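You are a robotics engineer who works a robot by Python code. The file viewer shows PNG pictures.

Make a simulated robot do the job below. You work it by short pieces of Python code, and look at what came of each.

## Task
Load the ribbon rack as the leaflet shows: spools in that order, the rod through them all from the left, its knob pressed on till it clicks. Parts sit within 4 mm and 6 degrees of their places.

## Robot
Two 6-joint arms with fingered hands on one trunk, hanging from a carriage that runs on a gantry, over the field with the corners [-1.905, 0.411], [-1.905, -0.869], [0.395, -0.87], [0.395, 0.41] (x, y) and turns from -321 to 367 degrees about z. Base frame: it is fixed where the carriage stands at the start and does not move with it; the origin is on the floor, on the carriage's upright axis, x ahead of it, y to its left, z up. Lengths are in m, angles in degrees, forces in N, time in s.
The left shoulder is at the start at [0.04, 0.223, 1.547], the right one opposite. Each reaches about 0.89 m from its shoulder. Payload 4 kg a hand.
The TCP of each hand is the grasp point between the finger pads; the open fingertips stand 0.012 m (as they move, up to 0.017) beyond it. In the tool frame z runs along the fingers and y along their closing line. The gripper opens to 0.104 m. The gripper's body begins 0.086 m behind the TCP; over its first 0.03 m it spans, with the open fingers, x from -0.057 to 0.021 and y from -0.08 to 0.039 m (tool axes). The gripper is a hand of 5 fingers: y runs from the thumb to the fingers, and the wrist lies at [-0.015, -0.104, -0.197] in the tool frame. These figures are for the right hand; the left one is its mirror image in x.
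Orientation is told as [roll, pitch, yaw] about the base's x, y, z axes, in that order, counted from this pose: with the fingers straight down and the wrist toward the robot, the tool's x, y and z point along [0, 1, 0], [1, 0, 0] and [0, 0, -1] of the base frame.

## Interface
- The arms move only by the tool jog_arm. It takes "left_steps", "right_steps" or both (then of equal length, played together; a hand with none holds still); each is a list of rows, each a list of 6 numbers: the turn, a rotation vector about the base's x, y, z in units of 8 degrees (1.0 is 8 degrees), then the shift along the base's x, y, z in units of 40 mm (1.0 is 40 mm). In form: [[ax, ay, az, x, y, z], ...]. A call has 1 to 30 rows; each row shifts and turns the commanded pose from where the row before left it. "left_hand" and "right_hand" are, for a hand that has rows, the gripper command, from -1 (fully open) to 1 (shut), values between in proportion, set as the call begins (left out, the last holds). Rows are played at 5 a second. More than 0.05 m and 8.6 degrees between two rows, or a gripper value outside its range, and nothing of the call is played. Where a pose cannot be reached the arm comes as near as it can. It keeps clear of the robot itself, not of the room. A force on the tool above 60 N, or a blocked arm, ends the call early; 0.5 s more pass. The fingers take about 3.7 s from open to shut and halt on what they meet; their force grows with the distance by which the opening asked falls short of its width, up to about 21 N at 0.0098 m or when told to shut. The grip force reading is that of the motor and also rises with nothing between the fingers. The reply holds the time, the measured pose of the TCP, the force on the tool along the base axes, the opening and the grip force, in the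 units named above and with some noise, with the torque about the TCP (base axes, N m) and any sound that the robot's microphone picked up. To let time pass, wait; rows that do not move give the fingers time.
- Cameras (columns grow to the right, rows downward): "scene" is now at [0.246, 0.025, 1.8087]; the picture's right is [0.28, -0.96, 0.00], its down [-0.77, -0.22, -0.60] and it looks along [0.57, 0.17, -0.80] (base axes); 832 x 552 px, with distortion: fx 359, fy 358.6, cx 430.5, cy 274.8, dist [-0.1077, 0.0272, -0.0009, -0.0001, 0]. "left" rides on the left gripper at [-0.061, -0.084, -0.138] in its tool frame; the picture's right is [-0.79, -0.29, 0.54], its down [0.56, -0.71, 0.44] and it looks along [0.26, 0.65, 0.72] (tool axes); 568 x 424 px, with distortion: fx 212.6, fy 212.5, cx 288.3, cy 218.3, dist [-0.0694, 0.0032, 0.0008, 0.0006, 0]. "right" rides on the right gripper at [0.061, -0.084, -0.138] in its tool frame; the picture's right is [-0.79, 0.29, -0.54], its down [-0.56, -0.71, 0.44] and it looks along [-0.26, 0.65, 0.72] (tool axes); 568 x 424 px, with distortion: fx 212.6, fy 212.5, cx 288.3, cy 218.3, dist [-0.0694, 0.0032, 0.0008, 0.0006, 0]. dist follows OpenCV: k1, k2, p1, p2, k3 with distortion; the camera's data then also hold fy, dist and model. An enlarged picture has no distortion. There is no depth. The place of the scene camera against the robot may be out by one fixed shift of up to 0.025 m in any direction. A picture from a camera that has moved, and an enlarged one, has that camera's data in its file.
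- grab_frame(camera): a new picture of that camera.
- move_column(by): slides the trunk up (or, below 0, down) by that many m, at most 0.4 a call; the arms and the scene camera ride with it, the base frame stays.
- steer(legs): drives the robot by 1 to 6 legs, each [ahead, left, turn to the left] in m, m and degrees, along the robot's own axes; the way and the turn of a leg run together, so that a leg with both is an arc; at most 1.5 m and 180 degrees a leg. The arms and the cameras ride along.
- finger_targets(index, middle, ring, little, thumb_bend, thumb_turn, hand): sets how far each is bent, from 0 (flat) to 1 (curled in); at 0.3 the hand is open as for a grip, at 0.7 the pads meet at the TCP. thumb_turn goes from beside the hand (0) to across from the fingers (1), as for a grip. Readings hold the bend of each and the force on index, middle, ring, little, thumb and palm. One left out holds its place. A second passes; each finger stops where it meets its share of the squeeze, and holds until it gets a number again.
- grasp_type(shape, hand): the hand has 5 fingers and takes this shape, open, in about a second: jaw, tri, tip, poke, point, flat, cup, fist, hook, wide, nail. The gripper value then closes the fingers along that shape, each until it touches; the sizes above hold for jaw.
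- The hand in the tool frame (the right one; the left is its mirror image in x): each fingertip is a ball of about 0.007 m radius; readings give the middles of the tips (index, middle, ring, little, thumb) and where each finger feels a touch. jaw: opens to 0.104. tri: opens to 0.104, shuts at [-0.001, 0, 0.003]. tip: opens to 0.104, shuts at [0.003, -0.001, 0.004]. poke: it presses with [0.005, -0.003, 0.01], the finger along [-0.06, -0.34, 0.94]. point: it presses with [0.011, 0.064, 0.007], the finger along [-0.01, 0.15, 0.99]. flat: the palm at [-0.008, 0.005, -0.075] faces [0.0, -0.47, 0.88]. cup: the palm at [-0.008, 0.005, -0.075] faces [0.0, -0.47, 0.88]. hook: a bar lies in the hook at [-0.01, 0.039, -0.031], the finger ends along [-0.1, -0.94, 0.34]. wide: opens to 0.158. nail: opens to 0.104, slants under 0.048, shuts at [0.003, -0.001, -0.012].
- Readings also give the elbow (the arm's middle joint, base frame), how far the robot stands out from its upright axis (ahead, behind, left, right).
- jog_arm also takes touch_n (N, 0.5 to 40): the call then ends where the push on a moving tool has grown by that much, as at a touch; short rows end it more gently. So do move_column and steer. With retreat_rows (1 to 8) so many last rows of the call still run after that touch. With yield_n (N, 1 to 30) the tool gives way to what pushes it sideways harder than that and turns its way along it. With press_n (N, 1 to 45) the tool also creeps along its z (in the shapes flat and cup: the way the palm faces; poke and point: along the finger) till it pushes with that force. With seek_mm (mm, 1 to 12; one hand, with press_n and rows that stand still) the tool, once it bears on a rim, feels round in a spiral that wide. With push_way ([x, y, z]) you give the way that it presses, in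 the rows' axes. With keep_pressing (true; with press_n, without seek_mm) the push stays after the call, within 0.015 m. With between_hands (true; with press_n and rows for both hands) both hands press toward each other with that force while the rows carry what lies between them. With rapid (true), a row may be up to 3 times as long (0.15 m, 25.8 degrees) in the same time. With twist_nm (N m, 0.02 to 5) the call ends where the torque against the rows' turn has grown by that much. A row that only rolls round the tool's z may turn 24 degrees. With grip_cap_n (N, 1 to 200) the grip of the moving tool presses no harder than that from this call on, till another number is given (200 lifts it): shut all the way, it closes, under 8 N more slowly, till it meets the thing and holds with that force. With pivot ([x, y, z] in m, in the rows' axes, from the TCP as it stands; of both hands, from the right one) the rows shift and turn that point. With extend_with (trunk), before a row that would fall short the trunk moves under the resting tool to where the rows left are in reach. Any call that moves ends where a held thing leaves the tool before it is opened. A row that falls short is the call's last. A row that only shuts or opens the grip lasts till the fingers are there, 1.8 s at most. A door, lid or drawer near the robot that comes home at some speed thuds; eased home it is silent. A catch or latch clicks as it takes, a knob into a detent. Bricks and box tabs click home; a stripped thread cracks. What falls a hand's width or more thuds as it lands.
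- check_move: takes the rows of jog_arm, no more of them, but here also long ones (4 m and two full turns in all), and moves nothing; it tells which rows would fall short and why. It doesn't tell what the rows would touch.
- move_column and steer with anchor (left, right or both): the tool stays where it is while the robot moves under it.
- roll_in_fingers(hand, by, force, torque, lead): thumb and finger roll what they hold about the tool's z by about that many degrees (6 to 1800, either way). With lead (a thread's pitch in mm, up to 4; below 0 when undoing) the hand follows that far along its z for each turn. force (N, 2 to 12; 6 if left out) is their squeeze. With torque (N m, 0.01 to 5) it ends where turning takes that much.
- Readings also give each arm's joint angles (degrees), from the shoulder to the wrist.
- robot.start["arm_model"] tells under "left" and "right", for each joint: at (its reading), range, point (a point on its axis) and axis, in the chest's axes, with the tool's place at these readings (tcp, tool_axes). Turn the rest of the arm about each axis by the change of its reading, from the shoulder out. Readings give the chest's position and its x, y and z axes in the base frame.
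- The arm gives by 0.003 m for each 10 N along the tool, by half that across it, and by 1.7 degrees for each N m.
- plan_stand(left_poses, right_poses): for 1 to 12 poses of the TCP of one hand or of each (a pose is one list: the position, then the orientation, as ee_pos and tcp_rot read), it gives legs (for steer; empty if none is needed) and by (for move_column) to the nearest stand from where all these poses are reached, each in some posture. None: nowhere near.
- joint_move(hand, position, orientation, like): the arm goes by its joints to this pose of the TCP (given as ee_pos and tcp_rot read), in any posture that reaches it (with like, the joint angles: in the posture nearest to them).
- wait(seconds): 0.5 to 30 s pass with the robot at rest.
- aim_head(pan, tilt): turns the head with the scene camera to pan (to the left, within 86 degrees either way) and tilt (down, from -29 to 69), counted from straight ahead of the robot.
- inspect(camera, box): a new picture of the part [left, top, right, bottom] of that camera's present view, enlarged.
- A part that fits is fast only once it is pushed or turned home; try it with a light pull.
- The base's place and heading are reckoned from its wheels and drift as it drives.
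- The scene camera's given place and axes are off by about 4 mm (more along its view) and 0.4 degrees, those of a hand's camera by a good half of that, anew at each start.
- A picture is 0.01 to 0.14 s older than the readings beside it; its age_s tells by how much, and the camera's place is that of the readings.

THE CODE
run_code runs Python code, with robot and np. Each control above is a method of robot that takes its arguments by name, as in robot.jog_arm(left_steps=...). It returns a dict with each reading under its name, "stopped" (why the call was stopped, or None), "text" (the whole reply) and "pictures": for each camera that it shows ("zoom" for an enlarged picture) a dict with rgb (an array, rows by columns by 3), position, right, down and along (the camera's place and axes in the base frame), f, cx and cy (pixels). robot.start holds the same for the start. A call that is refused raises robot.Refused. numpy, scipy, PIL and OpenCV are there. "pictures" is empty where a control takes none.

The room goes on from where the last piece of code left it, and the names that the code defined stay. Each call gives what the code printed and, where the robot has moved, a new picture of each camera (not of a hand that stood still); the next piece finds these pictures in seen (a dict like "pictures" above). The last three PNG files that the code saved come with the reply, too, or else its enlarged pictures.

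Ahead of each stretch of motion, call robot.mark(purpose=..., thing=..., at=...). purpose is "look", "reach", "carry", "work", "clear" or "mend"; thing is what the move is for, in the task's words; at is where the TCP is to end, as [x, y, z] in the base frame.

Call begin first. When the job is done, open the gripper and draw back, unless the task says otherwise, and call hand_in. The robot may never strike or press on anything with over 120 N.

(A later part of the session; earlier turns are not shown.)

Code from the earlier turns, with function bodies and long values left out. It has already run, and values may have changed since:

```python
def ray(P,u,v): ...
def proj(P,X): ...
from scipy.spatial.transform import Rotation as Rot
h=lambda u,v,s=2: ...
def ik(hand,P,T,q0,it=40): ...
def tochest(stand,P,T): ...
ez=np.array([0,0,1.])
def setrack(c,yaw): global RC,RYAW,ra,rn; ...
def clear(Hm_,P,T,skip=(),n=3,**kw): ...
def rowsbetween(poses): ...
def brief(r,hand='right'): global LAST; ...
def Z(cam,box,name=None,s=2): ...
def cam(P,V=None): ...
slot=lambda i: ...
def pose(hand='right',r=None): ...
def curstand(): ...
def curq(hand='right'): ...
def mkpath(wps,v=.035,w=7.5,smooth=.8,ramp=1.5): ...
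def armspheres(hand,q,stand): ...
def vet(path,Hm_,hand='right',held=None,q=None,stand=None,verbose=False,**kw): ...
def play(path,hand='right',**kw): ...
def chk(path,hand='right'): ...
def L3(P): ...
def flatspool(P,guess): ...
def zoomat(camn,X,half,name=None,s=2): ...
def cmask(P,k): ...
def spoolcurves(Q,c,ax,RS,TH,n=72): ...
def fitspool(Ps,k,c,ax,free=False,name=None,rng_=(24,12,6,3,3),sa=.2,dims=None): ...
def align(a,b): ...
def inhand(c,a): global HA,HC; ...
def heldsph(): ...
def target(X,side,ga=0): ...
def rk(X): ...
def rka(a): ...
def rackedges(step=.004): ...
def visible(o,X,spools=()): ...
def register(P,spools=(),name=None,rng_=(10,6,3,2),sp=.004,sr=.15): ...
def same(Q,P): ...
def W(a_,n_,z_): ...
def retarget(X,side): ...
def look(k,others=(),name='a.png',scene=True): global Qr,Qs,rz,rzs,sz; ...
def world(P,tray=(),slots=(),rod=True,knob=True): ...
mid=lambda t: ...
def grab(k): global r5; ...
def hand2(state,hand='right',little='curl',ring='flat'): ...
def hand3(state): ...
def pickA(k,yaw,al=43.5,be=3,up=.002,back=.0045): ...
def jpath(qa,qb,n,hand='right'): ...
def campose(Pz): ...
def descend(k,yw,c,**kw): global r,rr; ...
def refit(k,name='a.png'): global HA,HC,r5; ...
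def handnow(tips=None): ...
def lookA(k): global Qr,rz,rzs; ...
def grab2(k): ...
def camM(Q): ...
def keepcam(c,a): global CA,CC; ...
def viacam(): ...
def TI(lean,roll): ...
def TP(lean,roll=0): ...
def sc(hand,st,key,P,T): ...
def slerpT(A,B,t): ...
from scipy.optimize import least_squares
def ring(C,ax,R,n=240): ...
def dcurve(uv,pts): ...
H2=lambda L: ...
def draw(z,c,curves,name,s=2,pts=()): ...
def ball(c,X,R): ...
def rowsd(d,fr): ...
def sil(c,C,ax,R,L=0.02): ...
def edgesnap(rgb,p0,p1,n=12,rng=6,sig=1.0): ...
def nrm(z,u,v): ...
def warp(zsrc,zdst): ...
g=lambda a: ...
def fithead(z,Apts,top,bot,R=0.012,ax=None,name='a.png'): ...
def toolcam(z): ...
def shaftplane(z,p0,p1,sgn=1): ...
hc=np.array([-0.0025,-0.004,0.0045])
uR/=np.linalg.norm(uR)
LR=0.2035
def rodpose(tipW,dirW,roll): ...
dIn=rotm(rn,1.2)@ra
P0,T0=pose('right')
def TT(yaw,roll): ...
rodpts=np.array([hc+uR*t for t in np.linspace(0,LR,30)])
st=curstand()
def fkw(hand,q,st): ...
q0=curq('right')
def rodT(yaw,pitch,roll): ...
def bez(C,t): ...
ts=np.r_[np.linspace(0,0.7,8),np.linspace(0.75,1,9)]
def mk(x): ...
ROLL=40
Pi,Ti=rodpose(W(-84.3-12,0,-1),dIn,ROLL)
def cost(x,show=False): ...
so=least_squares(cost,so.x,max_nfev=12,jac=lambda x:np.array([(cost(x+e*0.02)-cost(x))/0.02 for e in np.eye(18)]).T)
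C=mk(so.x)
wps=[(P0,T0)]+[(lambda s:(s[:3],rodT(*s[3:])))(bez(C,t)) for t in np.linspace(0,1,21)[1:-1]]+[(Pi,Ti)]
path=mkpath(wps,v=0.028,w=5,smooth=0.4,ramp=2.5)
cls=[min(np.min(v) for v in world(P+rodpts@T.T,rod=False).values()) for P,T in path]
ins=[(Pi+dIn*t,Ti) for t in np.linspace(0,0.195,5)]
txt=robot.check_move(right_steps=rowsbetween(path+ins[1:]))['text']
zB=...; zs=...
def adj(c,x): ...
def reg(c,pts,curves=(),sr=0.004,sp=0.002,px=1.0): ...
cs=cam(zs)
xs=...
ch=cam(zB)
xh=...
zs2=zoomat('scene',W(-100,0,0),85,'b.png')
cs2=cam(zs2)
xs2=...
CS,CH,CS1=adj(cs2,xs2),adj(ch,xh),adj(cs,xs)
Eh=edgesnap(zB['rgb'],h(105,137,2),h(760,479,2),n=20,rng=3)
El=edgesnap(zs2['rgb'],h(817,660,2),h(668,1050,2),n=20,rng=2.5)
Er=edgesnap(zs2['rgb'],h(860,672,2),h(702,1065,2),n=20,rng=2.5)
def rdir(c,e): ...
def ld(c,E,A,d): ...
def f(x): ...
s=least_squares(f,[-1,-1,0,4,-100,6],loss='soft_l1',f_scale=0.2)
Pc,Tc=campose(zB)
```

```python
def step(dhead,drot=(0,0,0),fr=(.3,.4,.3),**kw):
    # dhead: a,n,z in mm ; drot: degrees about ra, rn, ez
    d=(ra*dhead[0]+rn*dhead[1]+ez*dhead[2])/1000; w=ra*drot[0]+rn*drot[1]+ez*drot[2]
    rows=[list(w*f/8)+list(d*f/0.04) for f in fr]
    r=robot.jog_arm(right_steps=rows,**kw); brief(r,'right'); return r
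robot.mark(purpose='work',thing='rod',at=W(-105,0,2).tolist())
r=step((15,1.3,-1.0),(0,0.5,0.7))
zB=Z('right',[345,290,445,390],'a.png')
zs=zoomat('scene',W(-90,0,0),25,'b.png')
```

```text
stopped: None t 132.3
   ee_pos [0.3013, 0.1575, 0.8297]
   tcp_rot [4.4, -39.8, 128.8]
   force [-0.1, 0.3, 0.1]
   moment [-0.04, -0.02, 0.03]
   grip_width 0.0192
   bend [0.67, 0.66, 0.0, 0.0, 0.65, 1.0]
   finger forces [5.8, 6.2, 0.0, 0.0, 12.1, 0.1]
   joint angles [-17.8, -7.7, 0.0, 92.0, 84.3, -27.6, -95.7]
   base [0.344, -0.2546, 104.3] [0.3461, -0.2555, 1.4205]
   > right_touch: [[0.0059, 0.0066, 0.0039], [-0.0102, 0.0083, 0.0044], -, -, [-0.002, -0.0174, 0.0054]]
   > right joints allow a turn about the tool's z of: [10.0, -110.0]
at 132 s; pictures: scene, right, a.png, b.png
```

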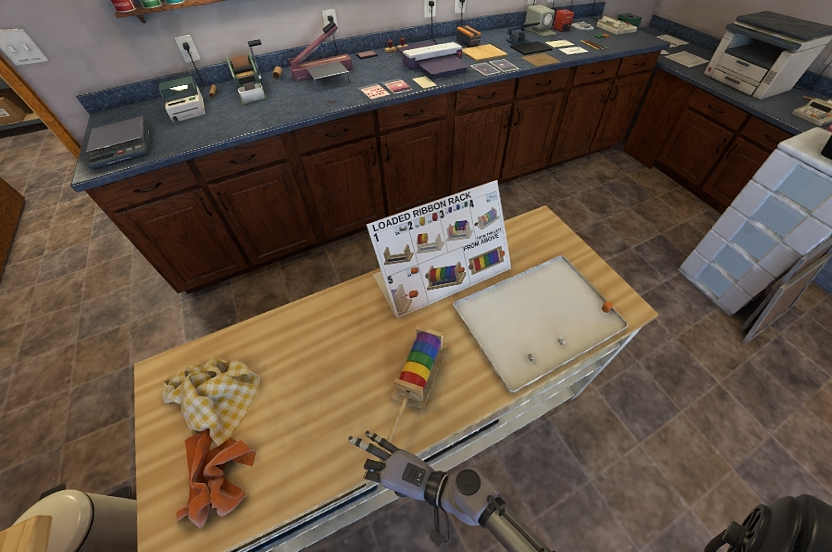

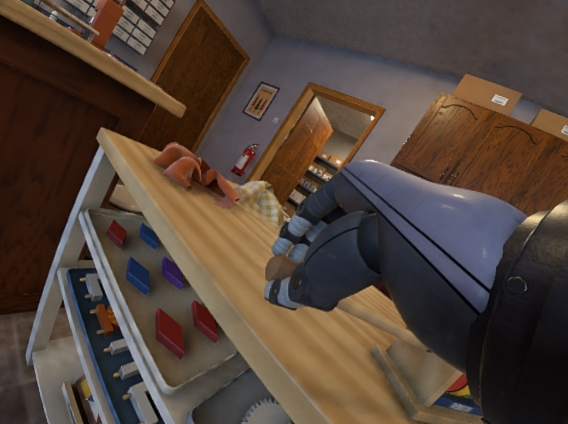

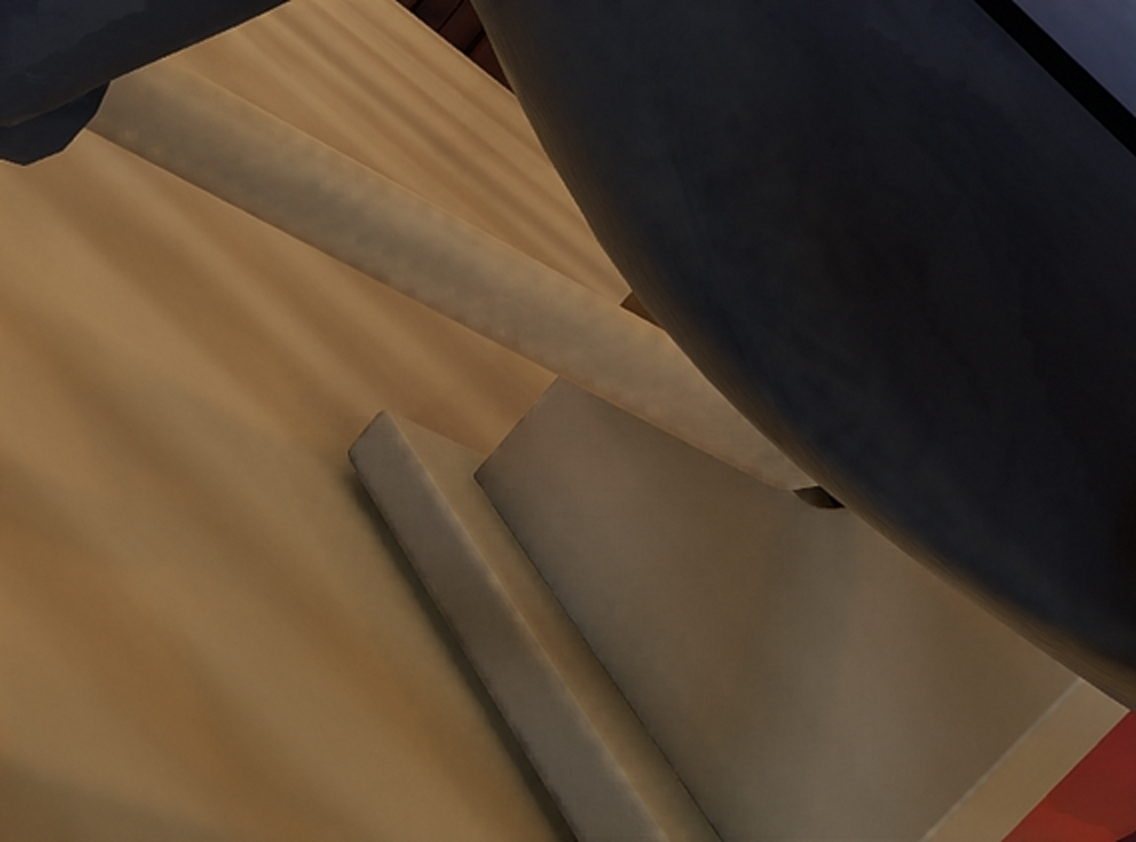

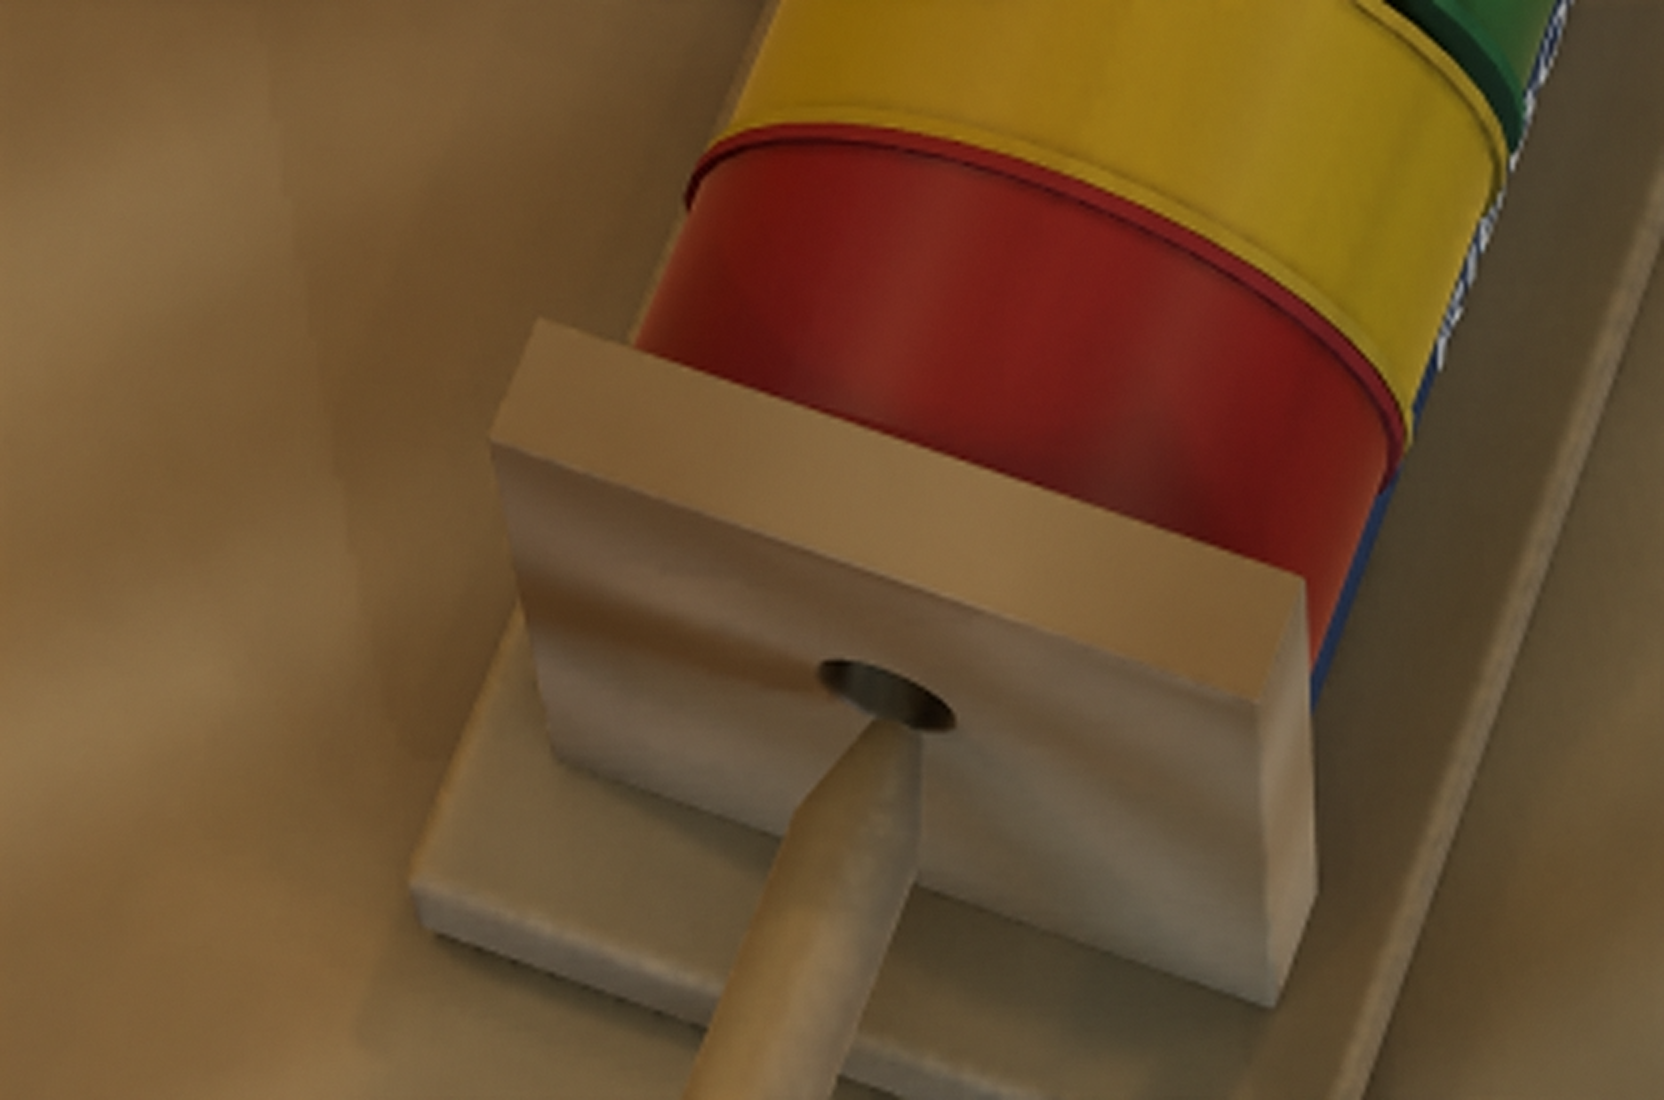

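```python
cs=cam(zs)
xs=reg(cs,[(W(-84.3,35.8,29.2),(491,439)),(W(-84.3,-35.8,29.2),(1257,703)),(W(-72.7,35.8,29.2),(539,319)),(W(-72.7,-35.8,29.2),(1303,575)),(W(-84.3,-35.8,-48.2),(1273,1008)),(W(-84.3,35.8,-48.2),(555,755)),(W(-84.3,0,0),(887,695))])
ch=cam(zB)
xh=reg(ch,[(W(-84.3,35.8,-48.2),(473,476))],[(ring(W(-84.3,0,0),ra,0.0066),[(797,492),(815,505),(835,509)]),(np.array([W(-84.3,-35.8,-48),W(-84.3,-35.8,29)]),[(921,840),(1080,681)]),(np.array([W(-84.3,35.8,-48),W(-84.3,35.8,29)]),[(560,375),(622,304)]),(np.array([W(-84.3,35.8,-48.2),W(-84.3,-35.8,-48.2)]),[(718,836)])])
CH,CS1=adj(ch,xh),adj(cs,xs)
Eh=edgesnap(zB['rgb'],h(105,137,2),h(760,479,2),n=20,rng=3)
El=edgesnap(zs['rgb'],h(790,830,2),h(688,1090,2),n=12,rng=4); Er=edgesnap(zs['rgb'],h(916,880,2),h(835,1090,2),n=12,rng=4)
Pc,Tc=campose(zB); hd=rk(Pc+Tc@hc+xh[3:])
def f(x):
    A=W(x[4],x[0],x[1]); B=W(-290,x[2],x[3]); d=(A-B)/np.linalg.norm(A-B)
    return np.r_[ld(CH,Eh,A,d)-6,ld(CS1,El,A,d)-x[5],ld(CS1,Er,A,d)-x[5],(proj(CS1,A)[0]-np.array(h(897,730,2)))/5,(x[2]-hd[1])/5]
s=least_squares(f,[-1,-1,0,4,-100,6],loss='soft_l1',f_scale=0.2); print(np.round(s.x,2),np.round(s.fun,1))
print('head by hand cam',hd,'by reading',rk(pose('right')[0]+Tc@hc))
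```

```text
reg [ 0.3 -0.2 -0.5  0.5 -1.3  1. ] [-0.9  0.2  0.7 -0.1  0.4 -0.2  0.4  1.4  0.1 -0.5 -0.4  0.6 -0.3 -1.4]
reg [-0.  -0.6  1.9 -1.1 -2.9  1.1] [-0.2 -0.3  0.3  0.2  0.4  1.   0.3  0.1  0.2  0.3]
[ -2.23  -0.21  -1.5    1.2  -87.1    6.03] [ 0.   0.  -0.  -0.  -0.  -0.  -0.   0.  -0.  -0.  -0.  -0.  -0.  -0.   0.   0.   0.   0.  -0.  -0.  -0.1  0.1  0.1 -0.2  0.  -0.1  0.1  0.   0.   0.   0.
 -0.1  0.  -0.  -0.  -0.  -0.   0.  -0.  -0.   0.1  0.1 -0.   0.   0.1  0.  -0.1]
head by hand cam [-288.    -0.9    2.3] by reading [-286.5   -0.3    1.4]
at 132 s; pictures: none, as the robot has not moved
```

```python
def steps(L,**kw):
    rows=[]
    for dh,dr in L:
        d=(ra*dh[0]+rn*dh[1]+ez*dh[2])/1000; w=ra*dr[0]+rn*dr[1]+ez*dr[2]; rows.append(list(w/8)+list(d/0.04))
    r=robot.jog_arm(right_steps=rows,**kw); brief(r,'right'); 
    F=np.array(r['right_force']); print('F a,n,z',np.round([F@ra,F@rn,F[2]],1),'head',rk(pose('right')[0]+pose('right')[1]@hc)); return r
O=(0,0,0)
r=steps([((2,1.3,0.5),(0,0.6,0.3)),((4,0,-.1),O),((6,0,-.1),O),((8,0,-.15),O),((8,0,-.15),O),((7,0,-.1),O)],touch_n=3)
zB=Z('right',[330,280,460,410],'a.png')
zs=zoomat('scene',W(-50,0,0),55,'b.png')
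```

```text
stopped: None t 134.4
   ee_pos [0.3246, 0.1827, 0.8314]
   tcp_rot [5.5, -40.2, 128.7]
   force [-0.6, 0.4, -0.6]
   moment [-0.03, -0.01, -0.04]
   grip_width 0.0192
   bend [0.67, 0.66, 0.0, 0.0, 0.65, 1.0]
   finger forces [5.8, 6.2, 0.0, 0.1, 12.2, 0.0]
   joint angles [-15.1, -2.9, 0.0, 90.4, 87.4, -28.0, -93.0]
   base [0.344, -0.2546, 104.3] [0.3459, -0.2556, 1.4205]
   > right_touch: [[0.0061, 0.0078, 0.0038], [-0.0106, 0.0079, 0.0041], -, -, [-0.0024, -0.017, 0.0052]]
   > right joints allow a turn about the tool's z of: [20.0, -120.0]
F a,n,z [-0.2  0.7 -0.6] head [-252.3    2.     3.1]
at 134 s; pictures: scene, right, a.png, b.png
```

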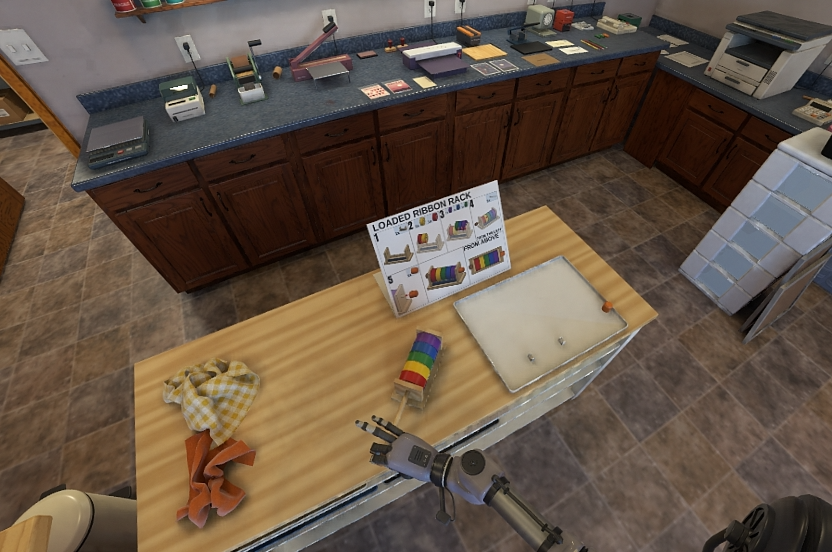

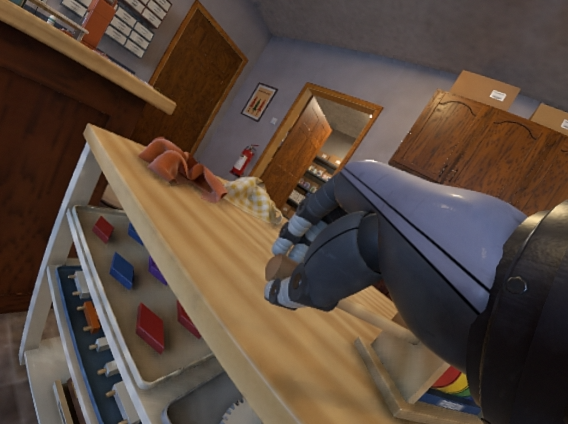

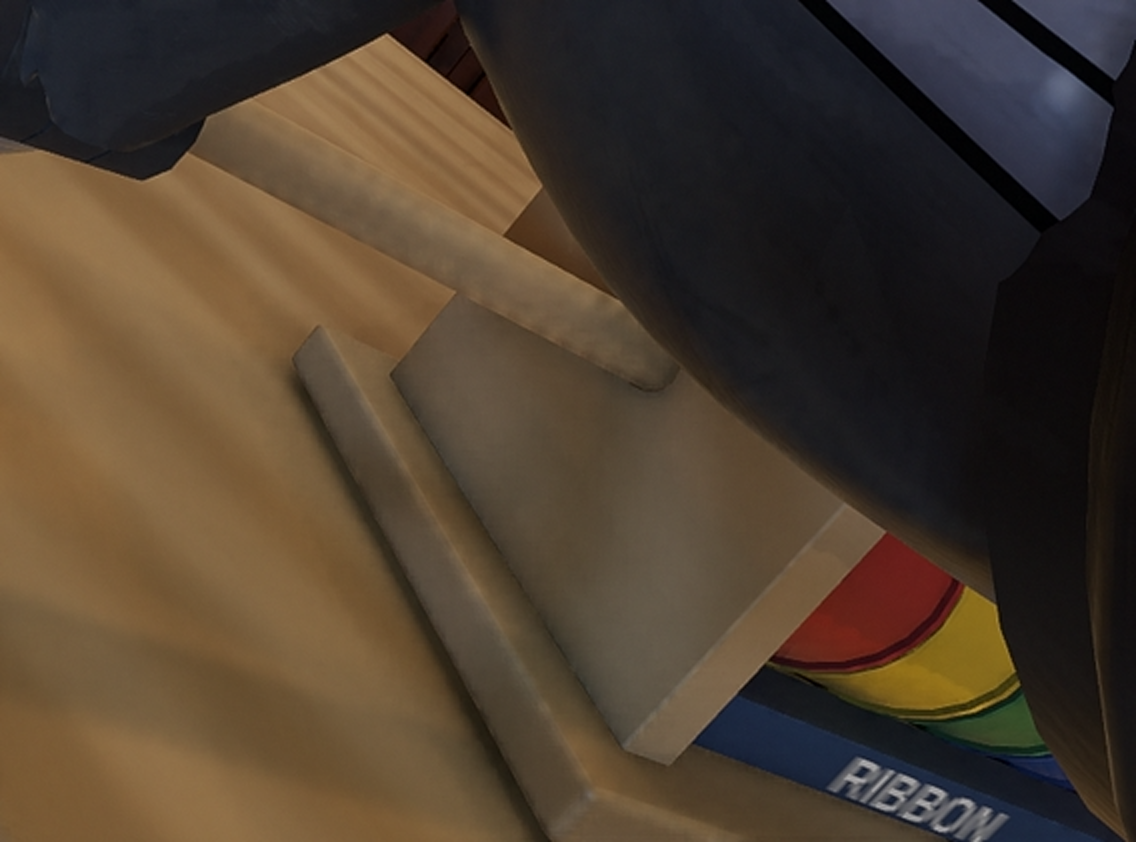

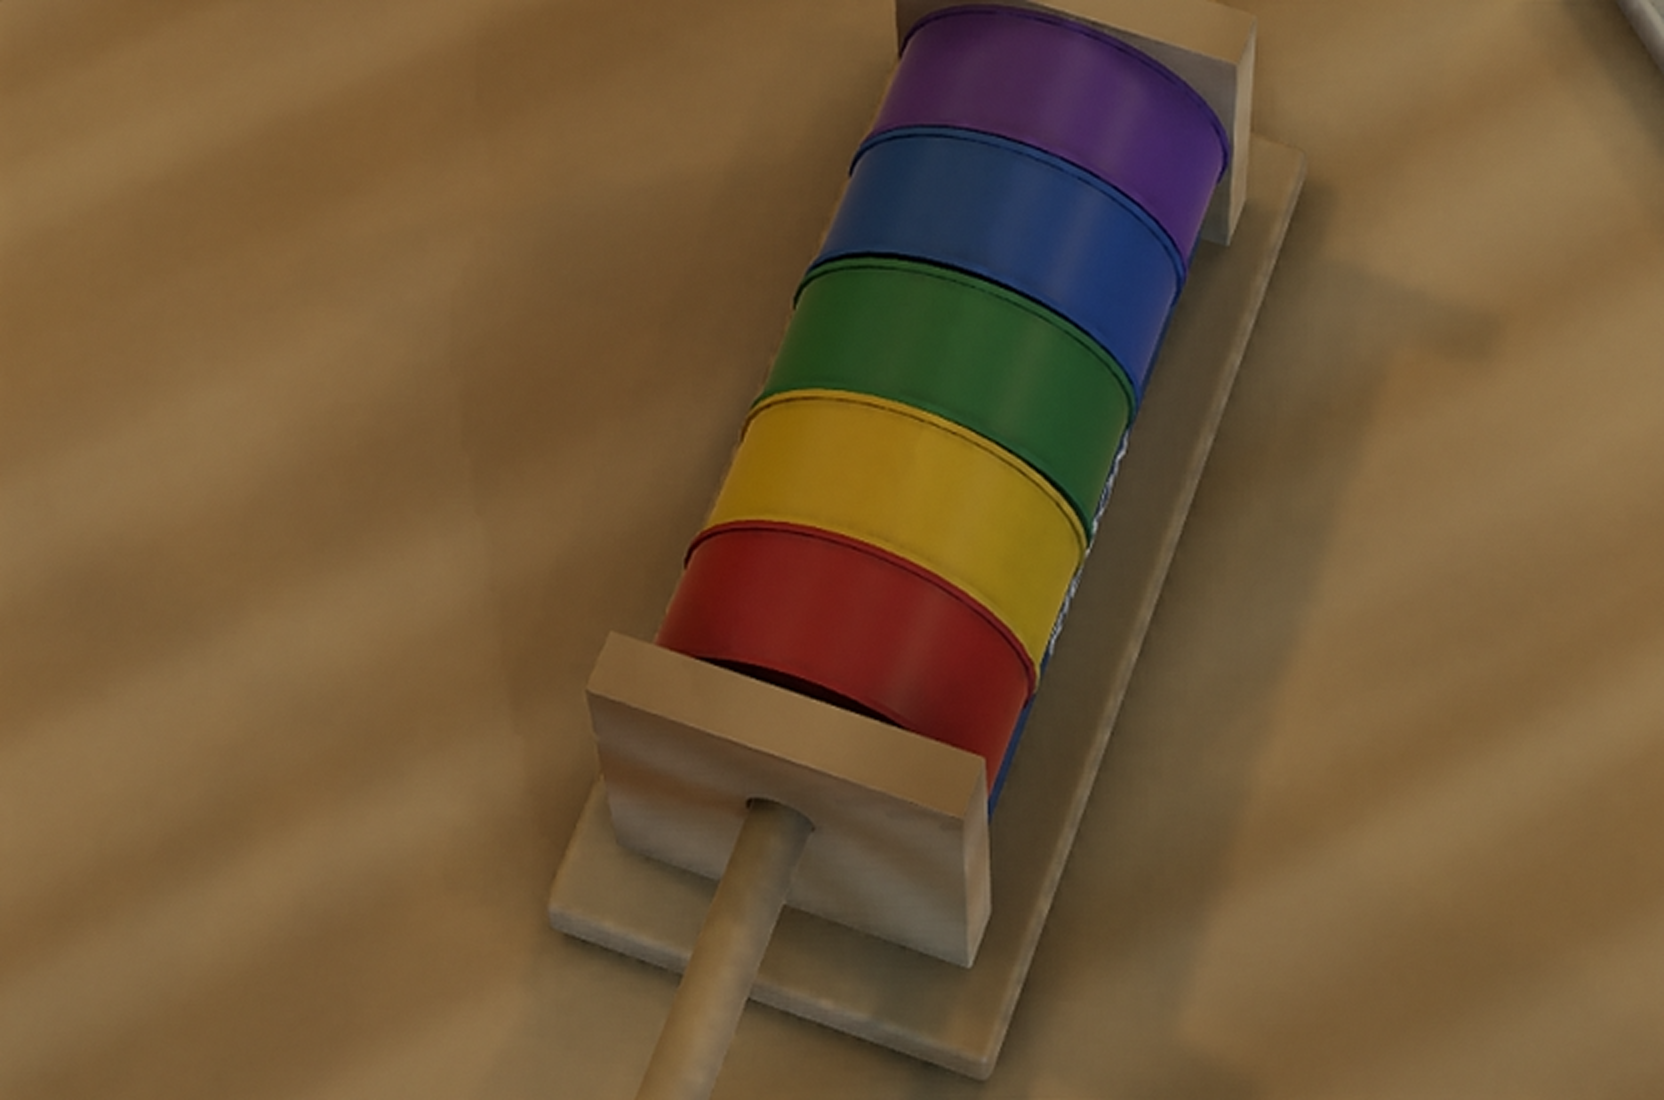

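```python
def rodline(CH,Eh,CS,El,Er,hd):
    def f(x):
        A=W(-84.3,x[0],x[1]); B=W(hd[0],x[2],x[3]); d=(A-B)/np.linalg.norm(A-B)
        return np.r_[ld(CH,Eh,A,d)-6,ld(CS,El,A,d)-x[4],ld(CS,Er,A,d)-x[4],(x[2]-hd[1])/5,(x[3]-hd[2])/5]
    s=least_squares(f,[0,0,0,3,6],loss='soft_l1',f_scale=0.2); x=s.x; L=-84.3-hd[0]
    print('at face',np.round(x[:2],2),'head',np.round(x[2:4],2),'R',round(x[4],2),'maxres',np.round(np.abs(s.fun).max(),2),'aim at far hole',np.round(x[:2]+(x[:2]-x[2:4])/L*157,1),'hd',hd)
cs=cam(zs)
xs=reg(cs,[(W(-84.3,35.8,29.2),(586,690)),(W(-84.3,-35.8,29.2),(963,820)),(W(-72.7,35.8,29.2),(610,631)),(W(-72.7,-35.8,29.2),(985,757)),(W(-84.3,-35.8,-48.2),(970,969)),(W(72.7,-35.8,29.2),(1236,66)),(W(84.3,-35.8,29.2),(1256,16))])
ch=cam(zB)
xh=reg(ch,[(W(-84.3,35.8,-48.2),(390,373)),(W(-84.3,-35.8,-48.2),(622,746))],[(np.array([W(-84.3,-35.8,-48),W(-84.3,-35.8,29)]),[(845,503)]),(np.array([W(-84.3,35.8,-48),W(-84.3,35.8,29)]),[(541,186),(457,292)])])
Pc,Tc=campose(zB); hd=rk(Pc+Tc@hc+xh[3:])
Eh=np.r_[edgesnap(zB['rgb'],h(200,159,2),h(620,378,2),n=20,rng=3),edgesnap(zB['rgb'],h(515,242,2),h(605,293,2),n=6,rng=3)]
El=edgesnap(zs['rgb'],h(740,830,2),h(640,1092,2),n=12,rng=3); Er=edgesnap(zs['rgb'],h(800,860,2),h(712,1092,2),n=12,rng=3)
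rodline(adj(ch,xh),Eh,adj(cs,xs),El,Er,hd)
```

```text
reg [-0.2 -0.8 -0.4  0.3 -0.2 -0.5] [-0.1  0.1 -0.1 -0.3  0.3 -0.   0.1  0.6 -0.1 -0.3  0.5 -0.  -0.5  0.1]
reg [-0.6 -0.6  0.6  0.  -0.7  0.2] [-0.2  0.   0.4  0.1  0.1  0.3  0.6]
at face [-0.06 -1.17] head [-0.73  2.16] R 5.98 maxres 1.33 aim at far hole [ 0.6 -4.2] hd [-254.6    0.9    3.1]
at 134 s; pictures: none, as the robot has not moved
```

```python
r=steps([((9,0,-.25),(0,-0.07,0))]*10,touch_n=3.5)
zB=Z('right',[290,260,450,420],'a.png')
zs=zoomat('scene',W(-40,0,0),60,'b.png')
```

```text
stopped: None t 138.4
   ee_pos [0.388, 0.2438, 0.8287]
   tcp_rot [4.6, -39.8, 129.3]
   force [-1.5, -0.8, 1.2]
   moment [0.0, 0.06, -0.01]
   grip_width 0.0192
   bend [0.67, 0.66, 0.0, 0.0, 0.65, 1.0]
   finger forces [5.9, 6.7, 0.1, 0.0, 11.9, 0.0]
   joint angles [-7.7, 7.9, 0.0, 83.0, 97.7, -28.9, -93.2]
   base [0.344, -0.2546, 104.3] [0.346, -0.2556, 1.4205]
   > right_touch: [[0.006, 0.0071, 0.0046], [-0.0098, 0.0078, 0.0039], -, -, [-0.0016, -0.0172, 0.0059]]
   > right joints allow a turn about the tool's z of: [30.0, -130.0]
F a,n,z [-1.6  0.5  1.2] head [-164.2    2.4    0.4]
at 138 s; pictures: scene, right, a.png, b.png
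```

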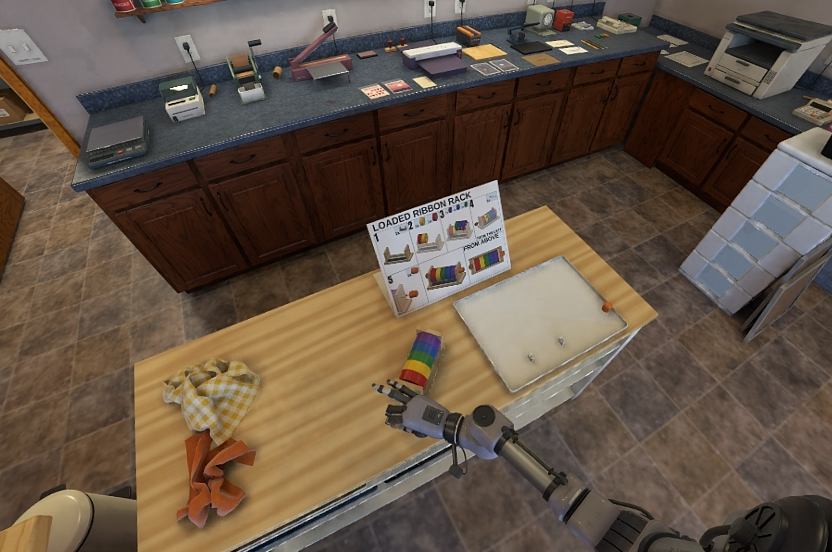

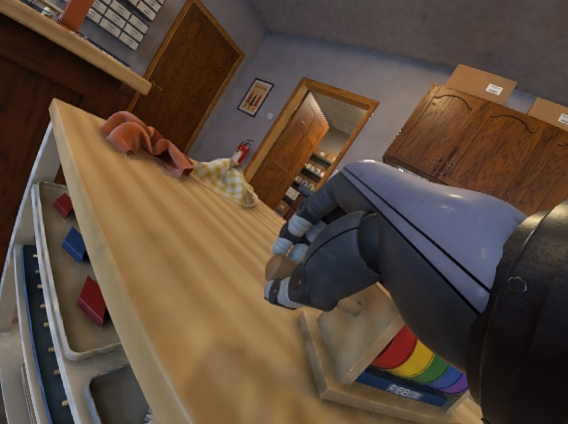

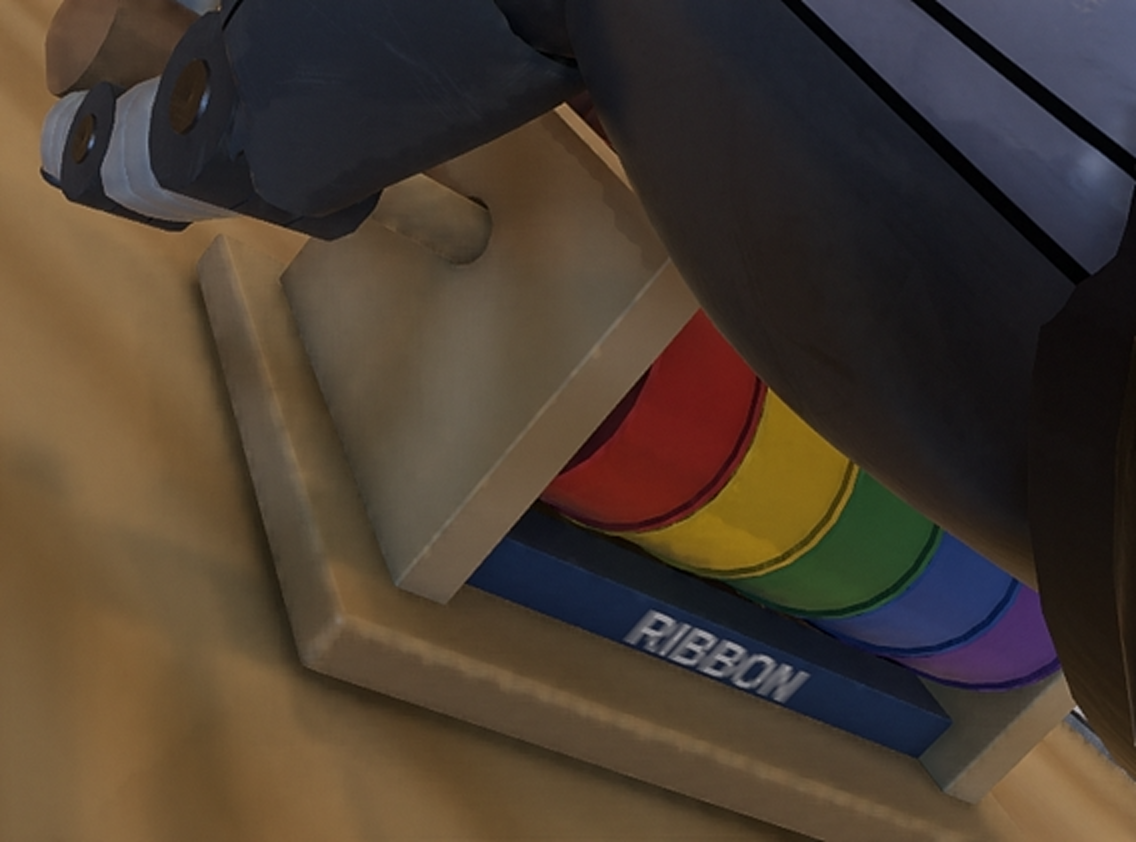

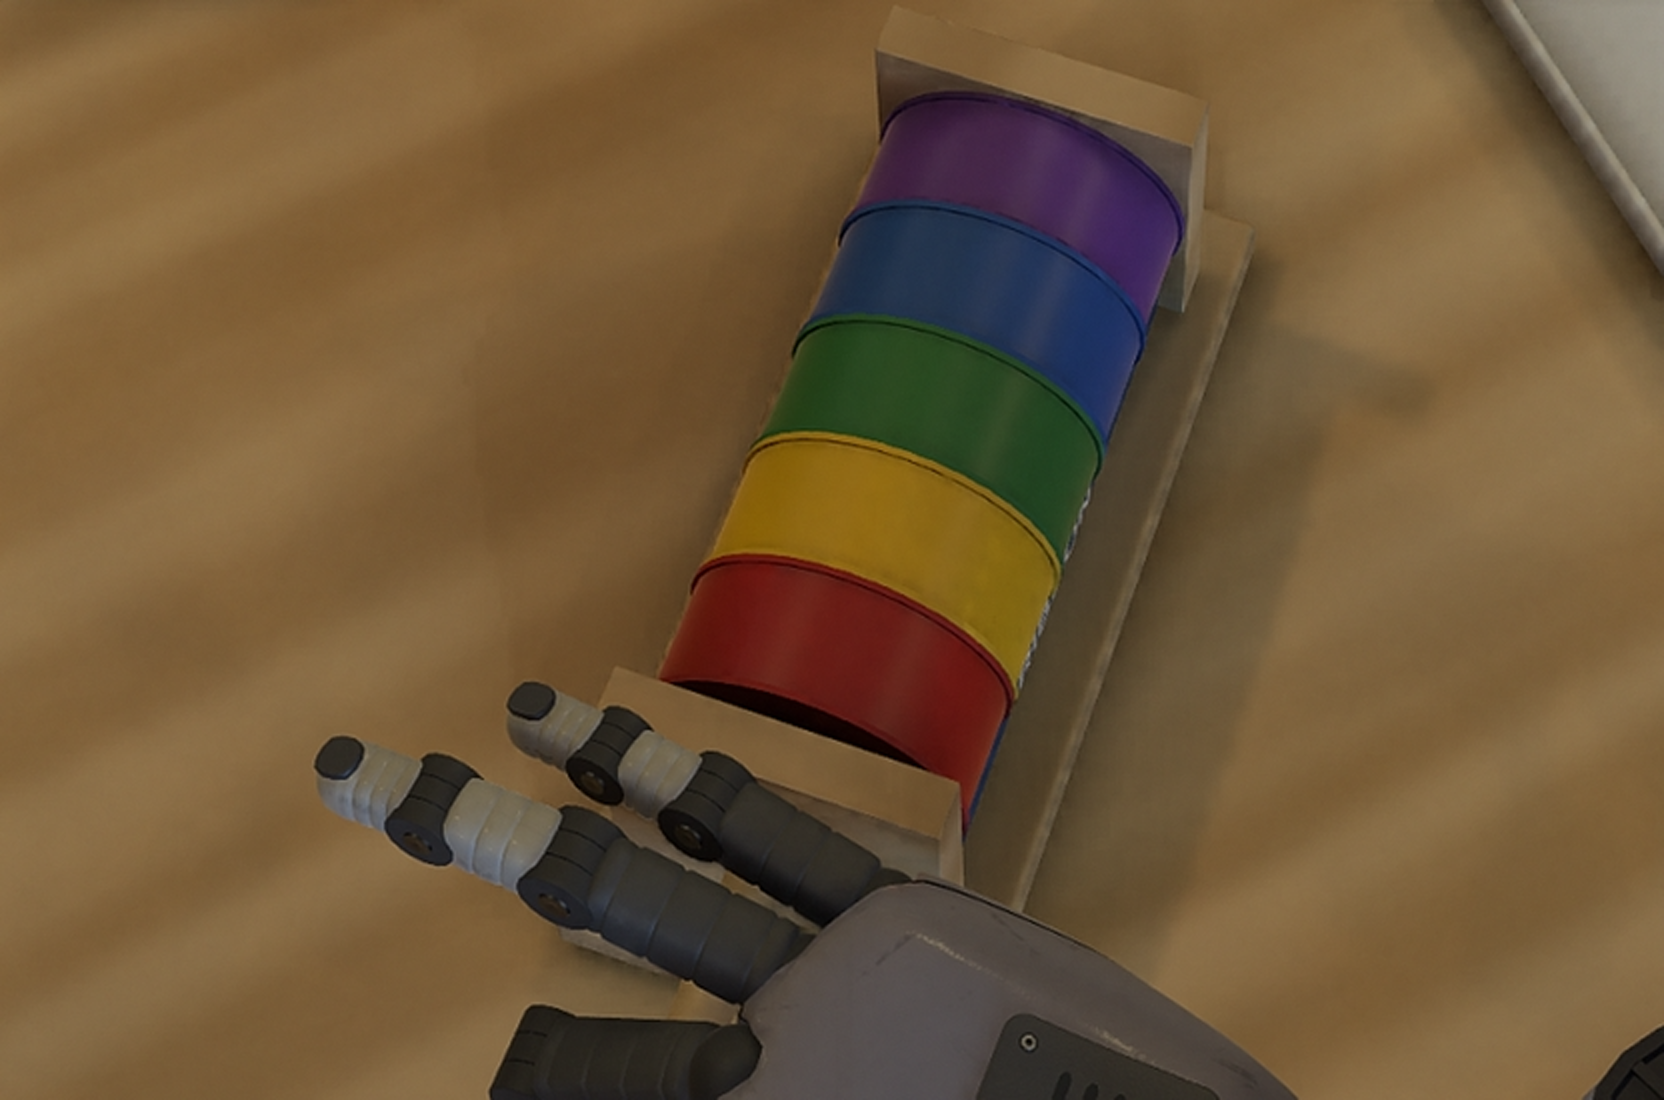

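```python
cs=cam(zs)
xs=reg(cs,[(W(-84.3,-35.8,29.2),(940,839)),(W(-72.7,35.8,29.2),(616,666)),(W(-72.7,-35.8,29.2),(960,782)),(W(72.7,-35.8,29.2),(1191,147)),(W(84.3,-35.8,29.2),(1209,102)),(W(72.7,35.8,29.2),(875,49)),(W(84.3,35.8,29.2),(895,5))])
ch=cam(zB)
xh=reg(ch,[(W(-84.3,35.8,-48.2),(280,279)),(W(-84.3,-35.8,-48.2),(395,585)),(W(-72.7,-35.8,-48.2),(445,605)),(W(72.7,-35.8,-48.2),(943,792)),(W(84.3,-35.8,-48.2),(972,804))],[(np.array([W(-84.3,-35.8,-48),W(-84.3,-35.8,35)]),[(668,262)]),(np.array([W(-84.3,35.8,29.2),W(-84.3,-35.8,29.2)]),[(553,111),(636,196)])])
CH,CS=adj(ch,xh),adj(cs,xs)
Pc,Tc=campose(zB); Rr=Rot.from_rotvec(xh[:3]).as_matrix()
hd=rk(CH['position']+Rr@(Pc+Tc@hc-np.array(ch['position']))); print('head',hd,'rigid dir',np.round(np.degrees([(Rr@Tc@uR)@rn,(Rr@Tc@uR)[2]]),2))
Eh=np.r_[edgesnap(zB['rgb'],h(375,219,2),h(440,256,2),n=8,rng=2),edgesnap(zB['rgb'],h(428,177,2),h(478,203,2),n=8,rng=2)]
s=least_squares(lambda x:ld(CH,Eh,W(-84.3,0,x[0]),(W(-84.3,0,x[0])-W(*hd))/np.linalg.norm(W(-84.3,0,x[0])-W(*hd)))-6,[-1],loss='soft_l1',f_scale=.2); print('face z',s.x,np.round(s.fun,1))
sp={'red':([(600,532),(650,531),(700,510),(745,455),(768,390)],[(692,582),(720,557),(780,555),(860,575),(940,616),(995,665),(1016,700)]),
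'yellow':([(700,577),(750,579),(800,558),(840,515),(859,470)],[(744,465),(775,434),(830,431),(910,451),(990,492),(1045,543),(1061,577)]),
'green':([(800,616),(850,615),(895,595),(930,558),(943,530)],[(792,350),(820,319),(875,314),(950,332),(1030,372),(1088,422),(1104,458)]),
'blue':([(890,656),(935,656),(975,638),(1008,605),(1019,583)],[(839,235),(868,203),(920,199),(995,216),(1075,257),(1130,305),(1146,338)]),
'purple':([(960,689),(1000,691),(1040,681),(1060,668)],[(882,130),(910,99),(960,91),(1035,105),(1110,143),(1168,194),(1186,232)])}
for (k,(ph,ps)),a0 in zip(sp.items(),(-40,-12,16,44,72)):
    s=least_squares(lambda x:np.r_[dcurve(proj(CH,ring(W(*x),ra,0.0348)),H2(ph)),dcurve(proj(CS,ring(W(*x),ra,0.0348)),H2(ps))],[a0,0,-7]); print(k,np.round(s.x,1),np.round(s.fun.max(),1))
```

```text
reg [-0.8 -0.9  0.4  0.1 -0.2  0.1] [-0.2 -0.1  0.1 -0.3  0.1  0.3  0.5 -0.1 -0.1 -0.4  0.2  0.4 -0.5  0.1]
reg [ 0.2 -0.2 -1.  -1.7 -2.1 -0.5] [-0.2 -0.4 -0.1  0.3 -0.1 -0.2 -0.5  0.1  0.8  0.   0.1  0.2  0.4]
head [-166.3    2.2   -0.1] rigid dir [ 1.09 -1.42]
face z [-0.8973] [ 0.1  0.4  0.4 -0.  -0.4 -0.2 -0.1  1.  -0.  -0.  -0.   0.   0.   0.   0.1  0.1]
red [-39.5  -0.3  -6.5] 2.5
yellow [-11.1  -0.5  -7. ] 2.1
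green [16.2 -0.6 -6.5] 1.4
blue [44.9 -0.3 -7.8] 1.8
purple [72.5 -0.2 -8.4] 1.5
at 138 s; pictures: none, as the robot has not moved
```

```python
P0,T0=pose('right')
for da in (40,50,57,62): print(da,clear(handnow(),P0+ra*da/1000-rn*0.002-ez*0.001,T0,rod=False))
L=[((8,-0.7,-.2),(0,-0.15,0)),((8,-0.7,-.3),(0,-0.15,0)),((8,-0.4,-.3),(0,-0.15,0)),((7,0,-.2),(0,-0.1,0)),((5,0,0),O),((4,0,0),O),((4,0,0),O),((5,0,0),O),((5,0,0),O),((3,0,0),O)]
r=steps(L,touch_n=4)
zB=Z('right',[250,220,450,420],'a.png')
zs=zoomat('scene',W(40,0,0),50,'b.png')
```

```text
40 [(21.9, 'upL', 'm1'), (34.5, 'in_red', 'm1'), (40.5, 'table', 't2')]
50 [(11.9, 'upL', 'm1'), (24.5, 'in_red', 'm1'), (35.8, 'base', 't2')]
57 [(4.9, 'upL', 'm1'), (17.6, 'in_red', 'm1'), (32.2, 'base', 't2')]
62 [(-0.0, 'upL', 'm1'), (12.6, 'in_red', 'm1'), (30.2, 'base', 't2')]
stopped: stopped in row 3 (right hand): the force on the tool changed by as much as was asked; the commanded pose now lies on the row's line, as far along as the tool got t 139.9
   ee_pos [0.4023, 0.2577, 0.8276]
   tcp_rot [4.0, -40.1, 129.7]
   force [0.8, 0.5, 2.1]
   moment [0.04, 0.03, 0.02]
   grip_width 0.0192
   bend [0.67, 0.66, 0.0, 0.0, 0.65, 1.0]
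   finger forces [6.1, 7.0, 0.0, 0.0, 11.9, 0.0]
   joint angles [-6.2, 10.0, 0.0, 80.8, 101.3, -29.4, -95.4]
   base [0.344, -0.2545, 104.3] [0.3462, -0.2553, 1.4205]
   > right_touch: [[0.0063, 0.0067, 0.0043], [-0.0095, 0.0079, 0.0039], -, -, [-0.0023, -0.0168, 0.0049]]
   > right joints allow a turn about the tool's z of: [30.0, -130.0]
   > stopped in row 3 (right hand): the force on the tool changed by as much as was asked; the commanded pose now lies on the row's line, as far along as the tool got
F a,n,z [ 0.9 -0.2  2.1] head [-144.2    2.7   -0.7]
at 140 s; pictures: scene, right, a.png, b.png
```

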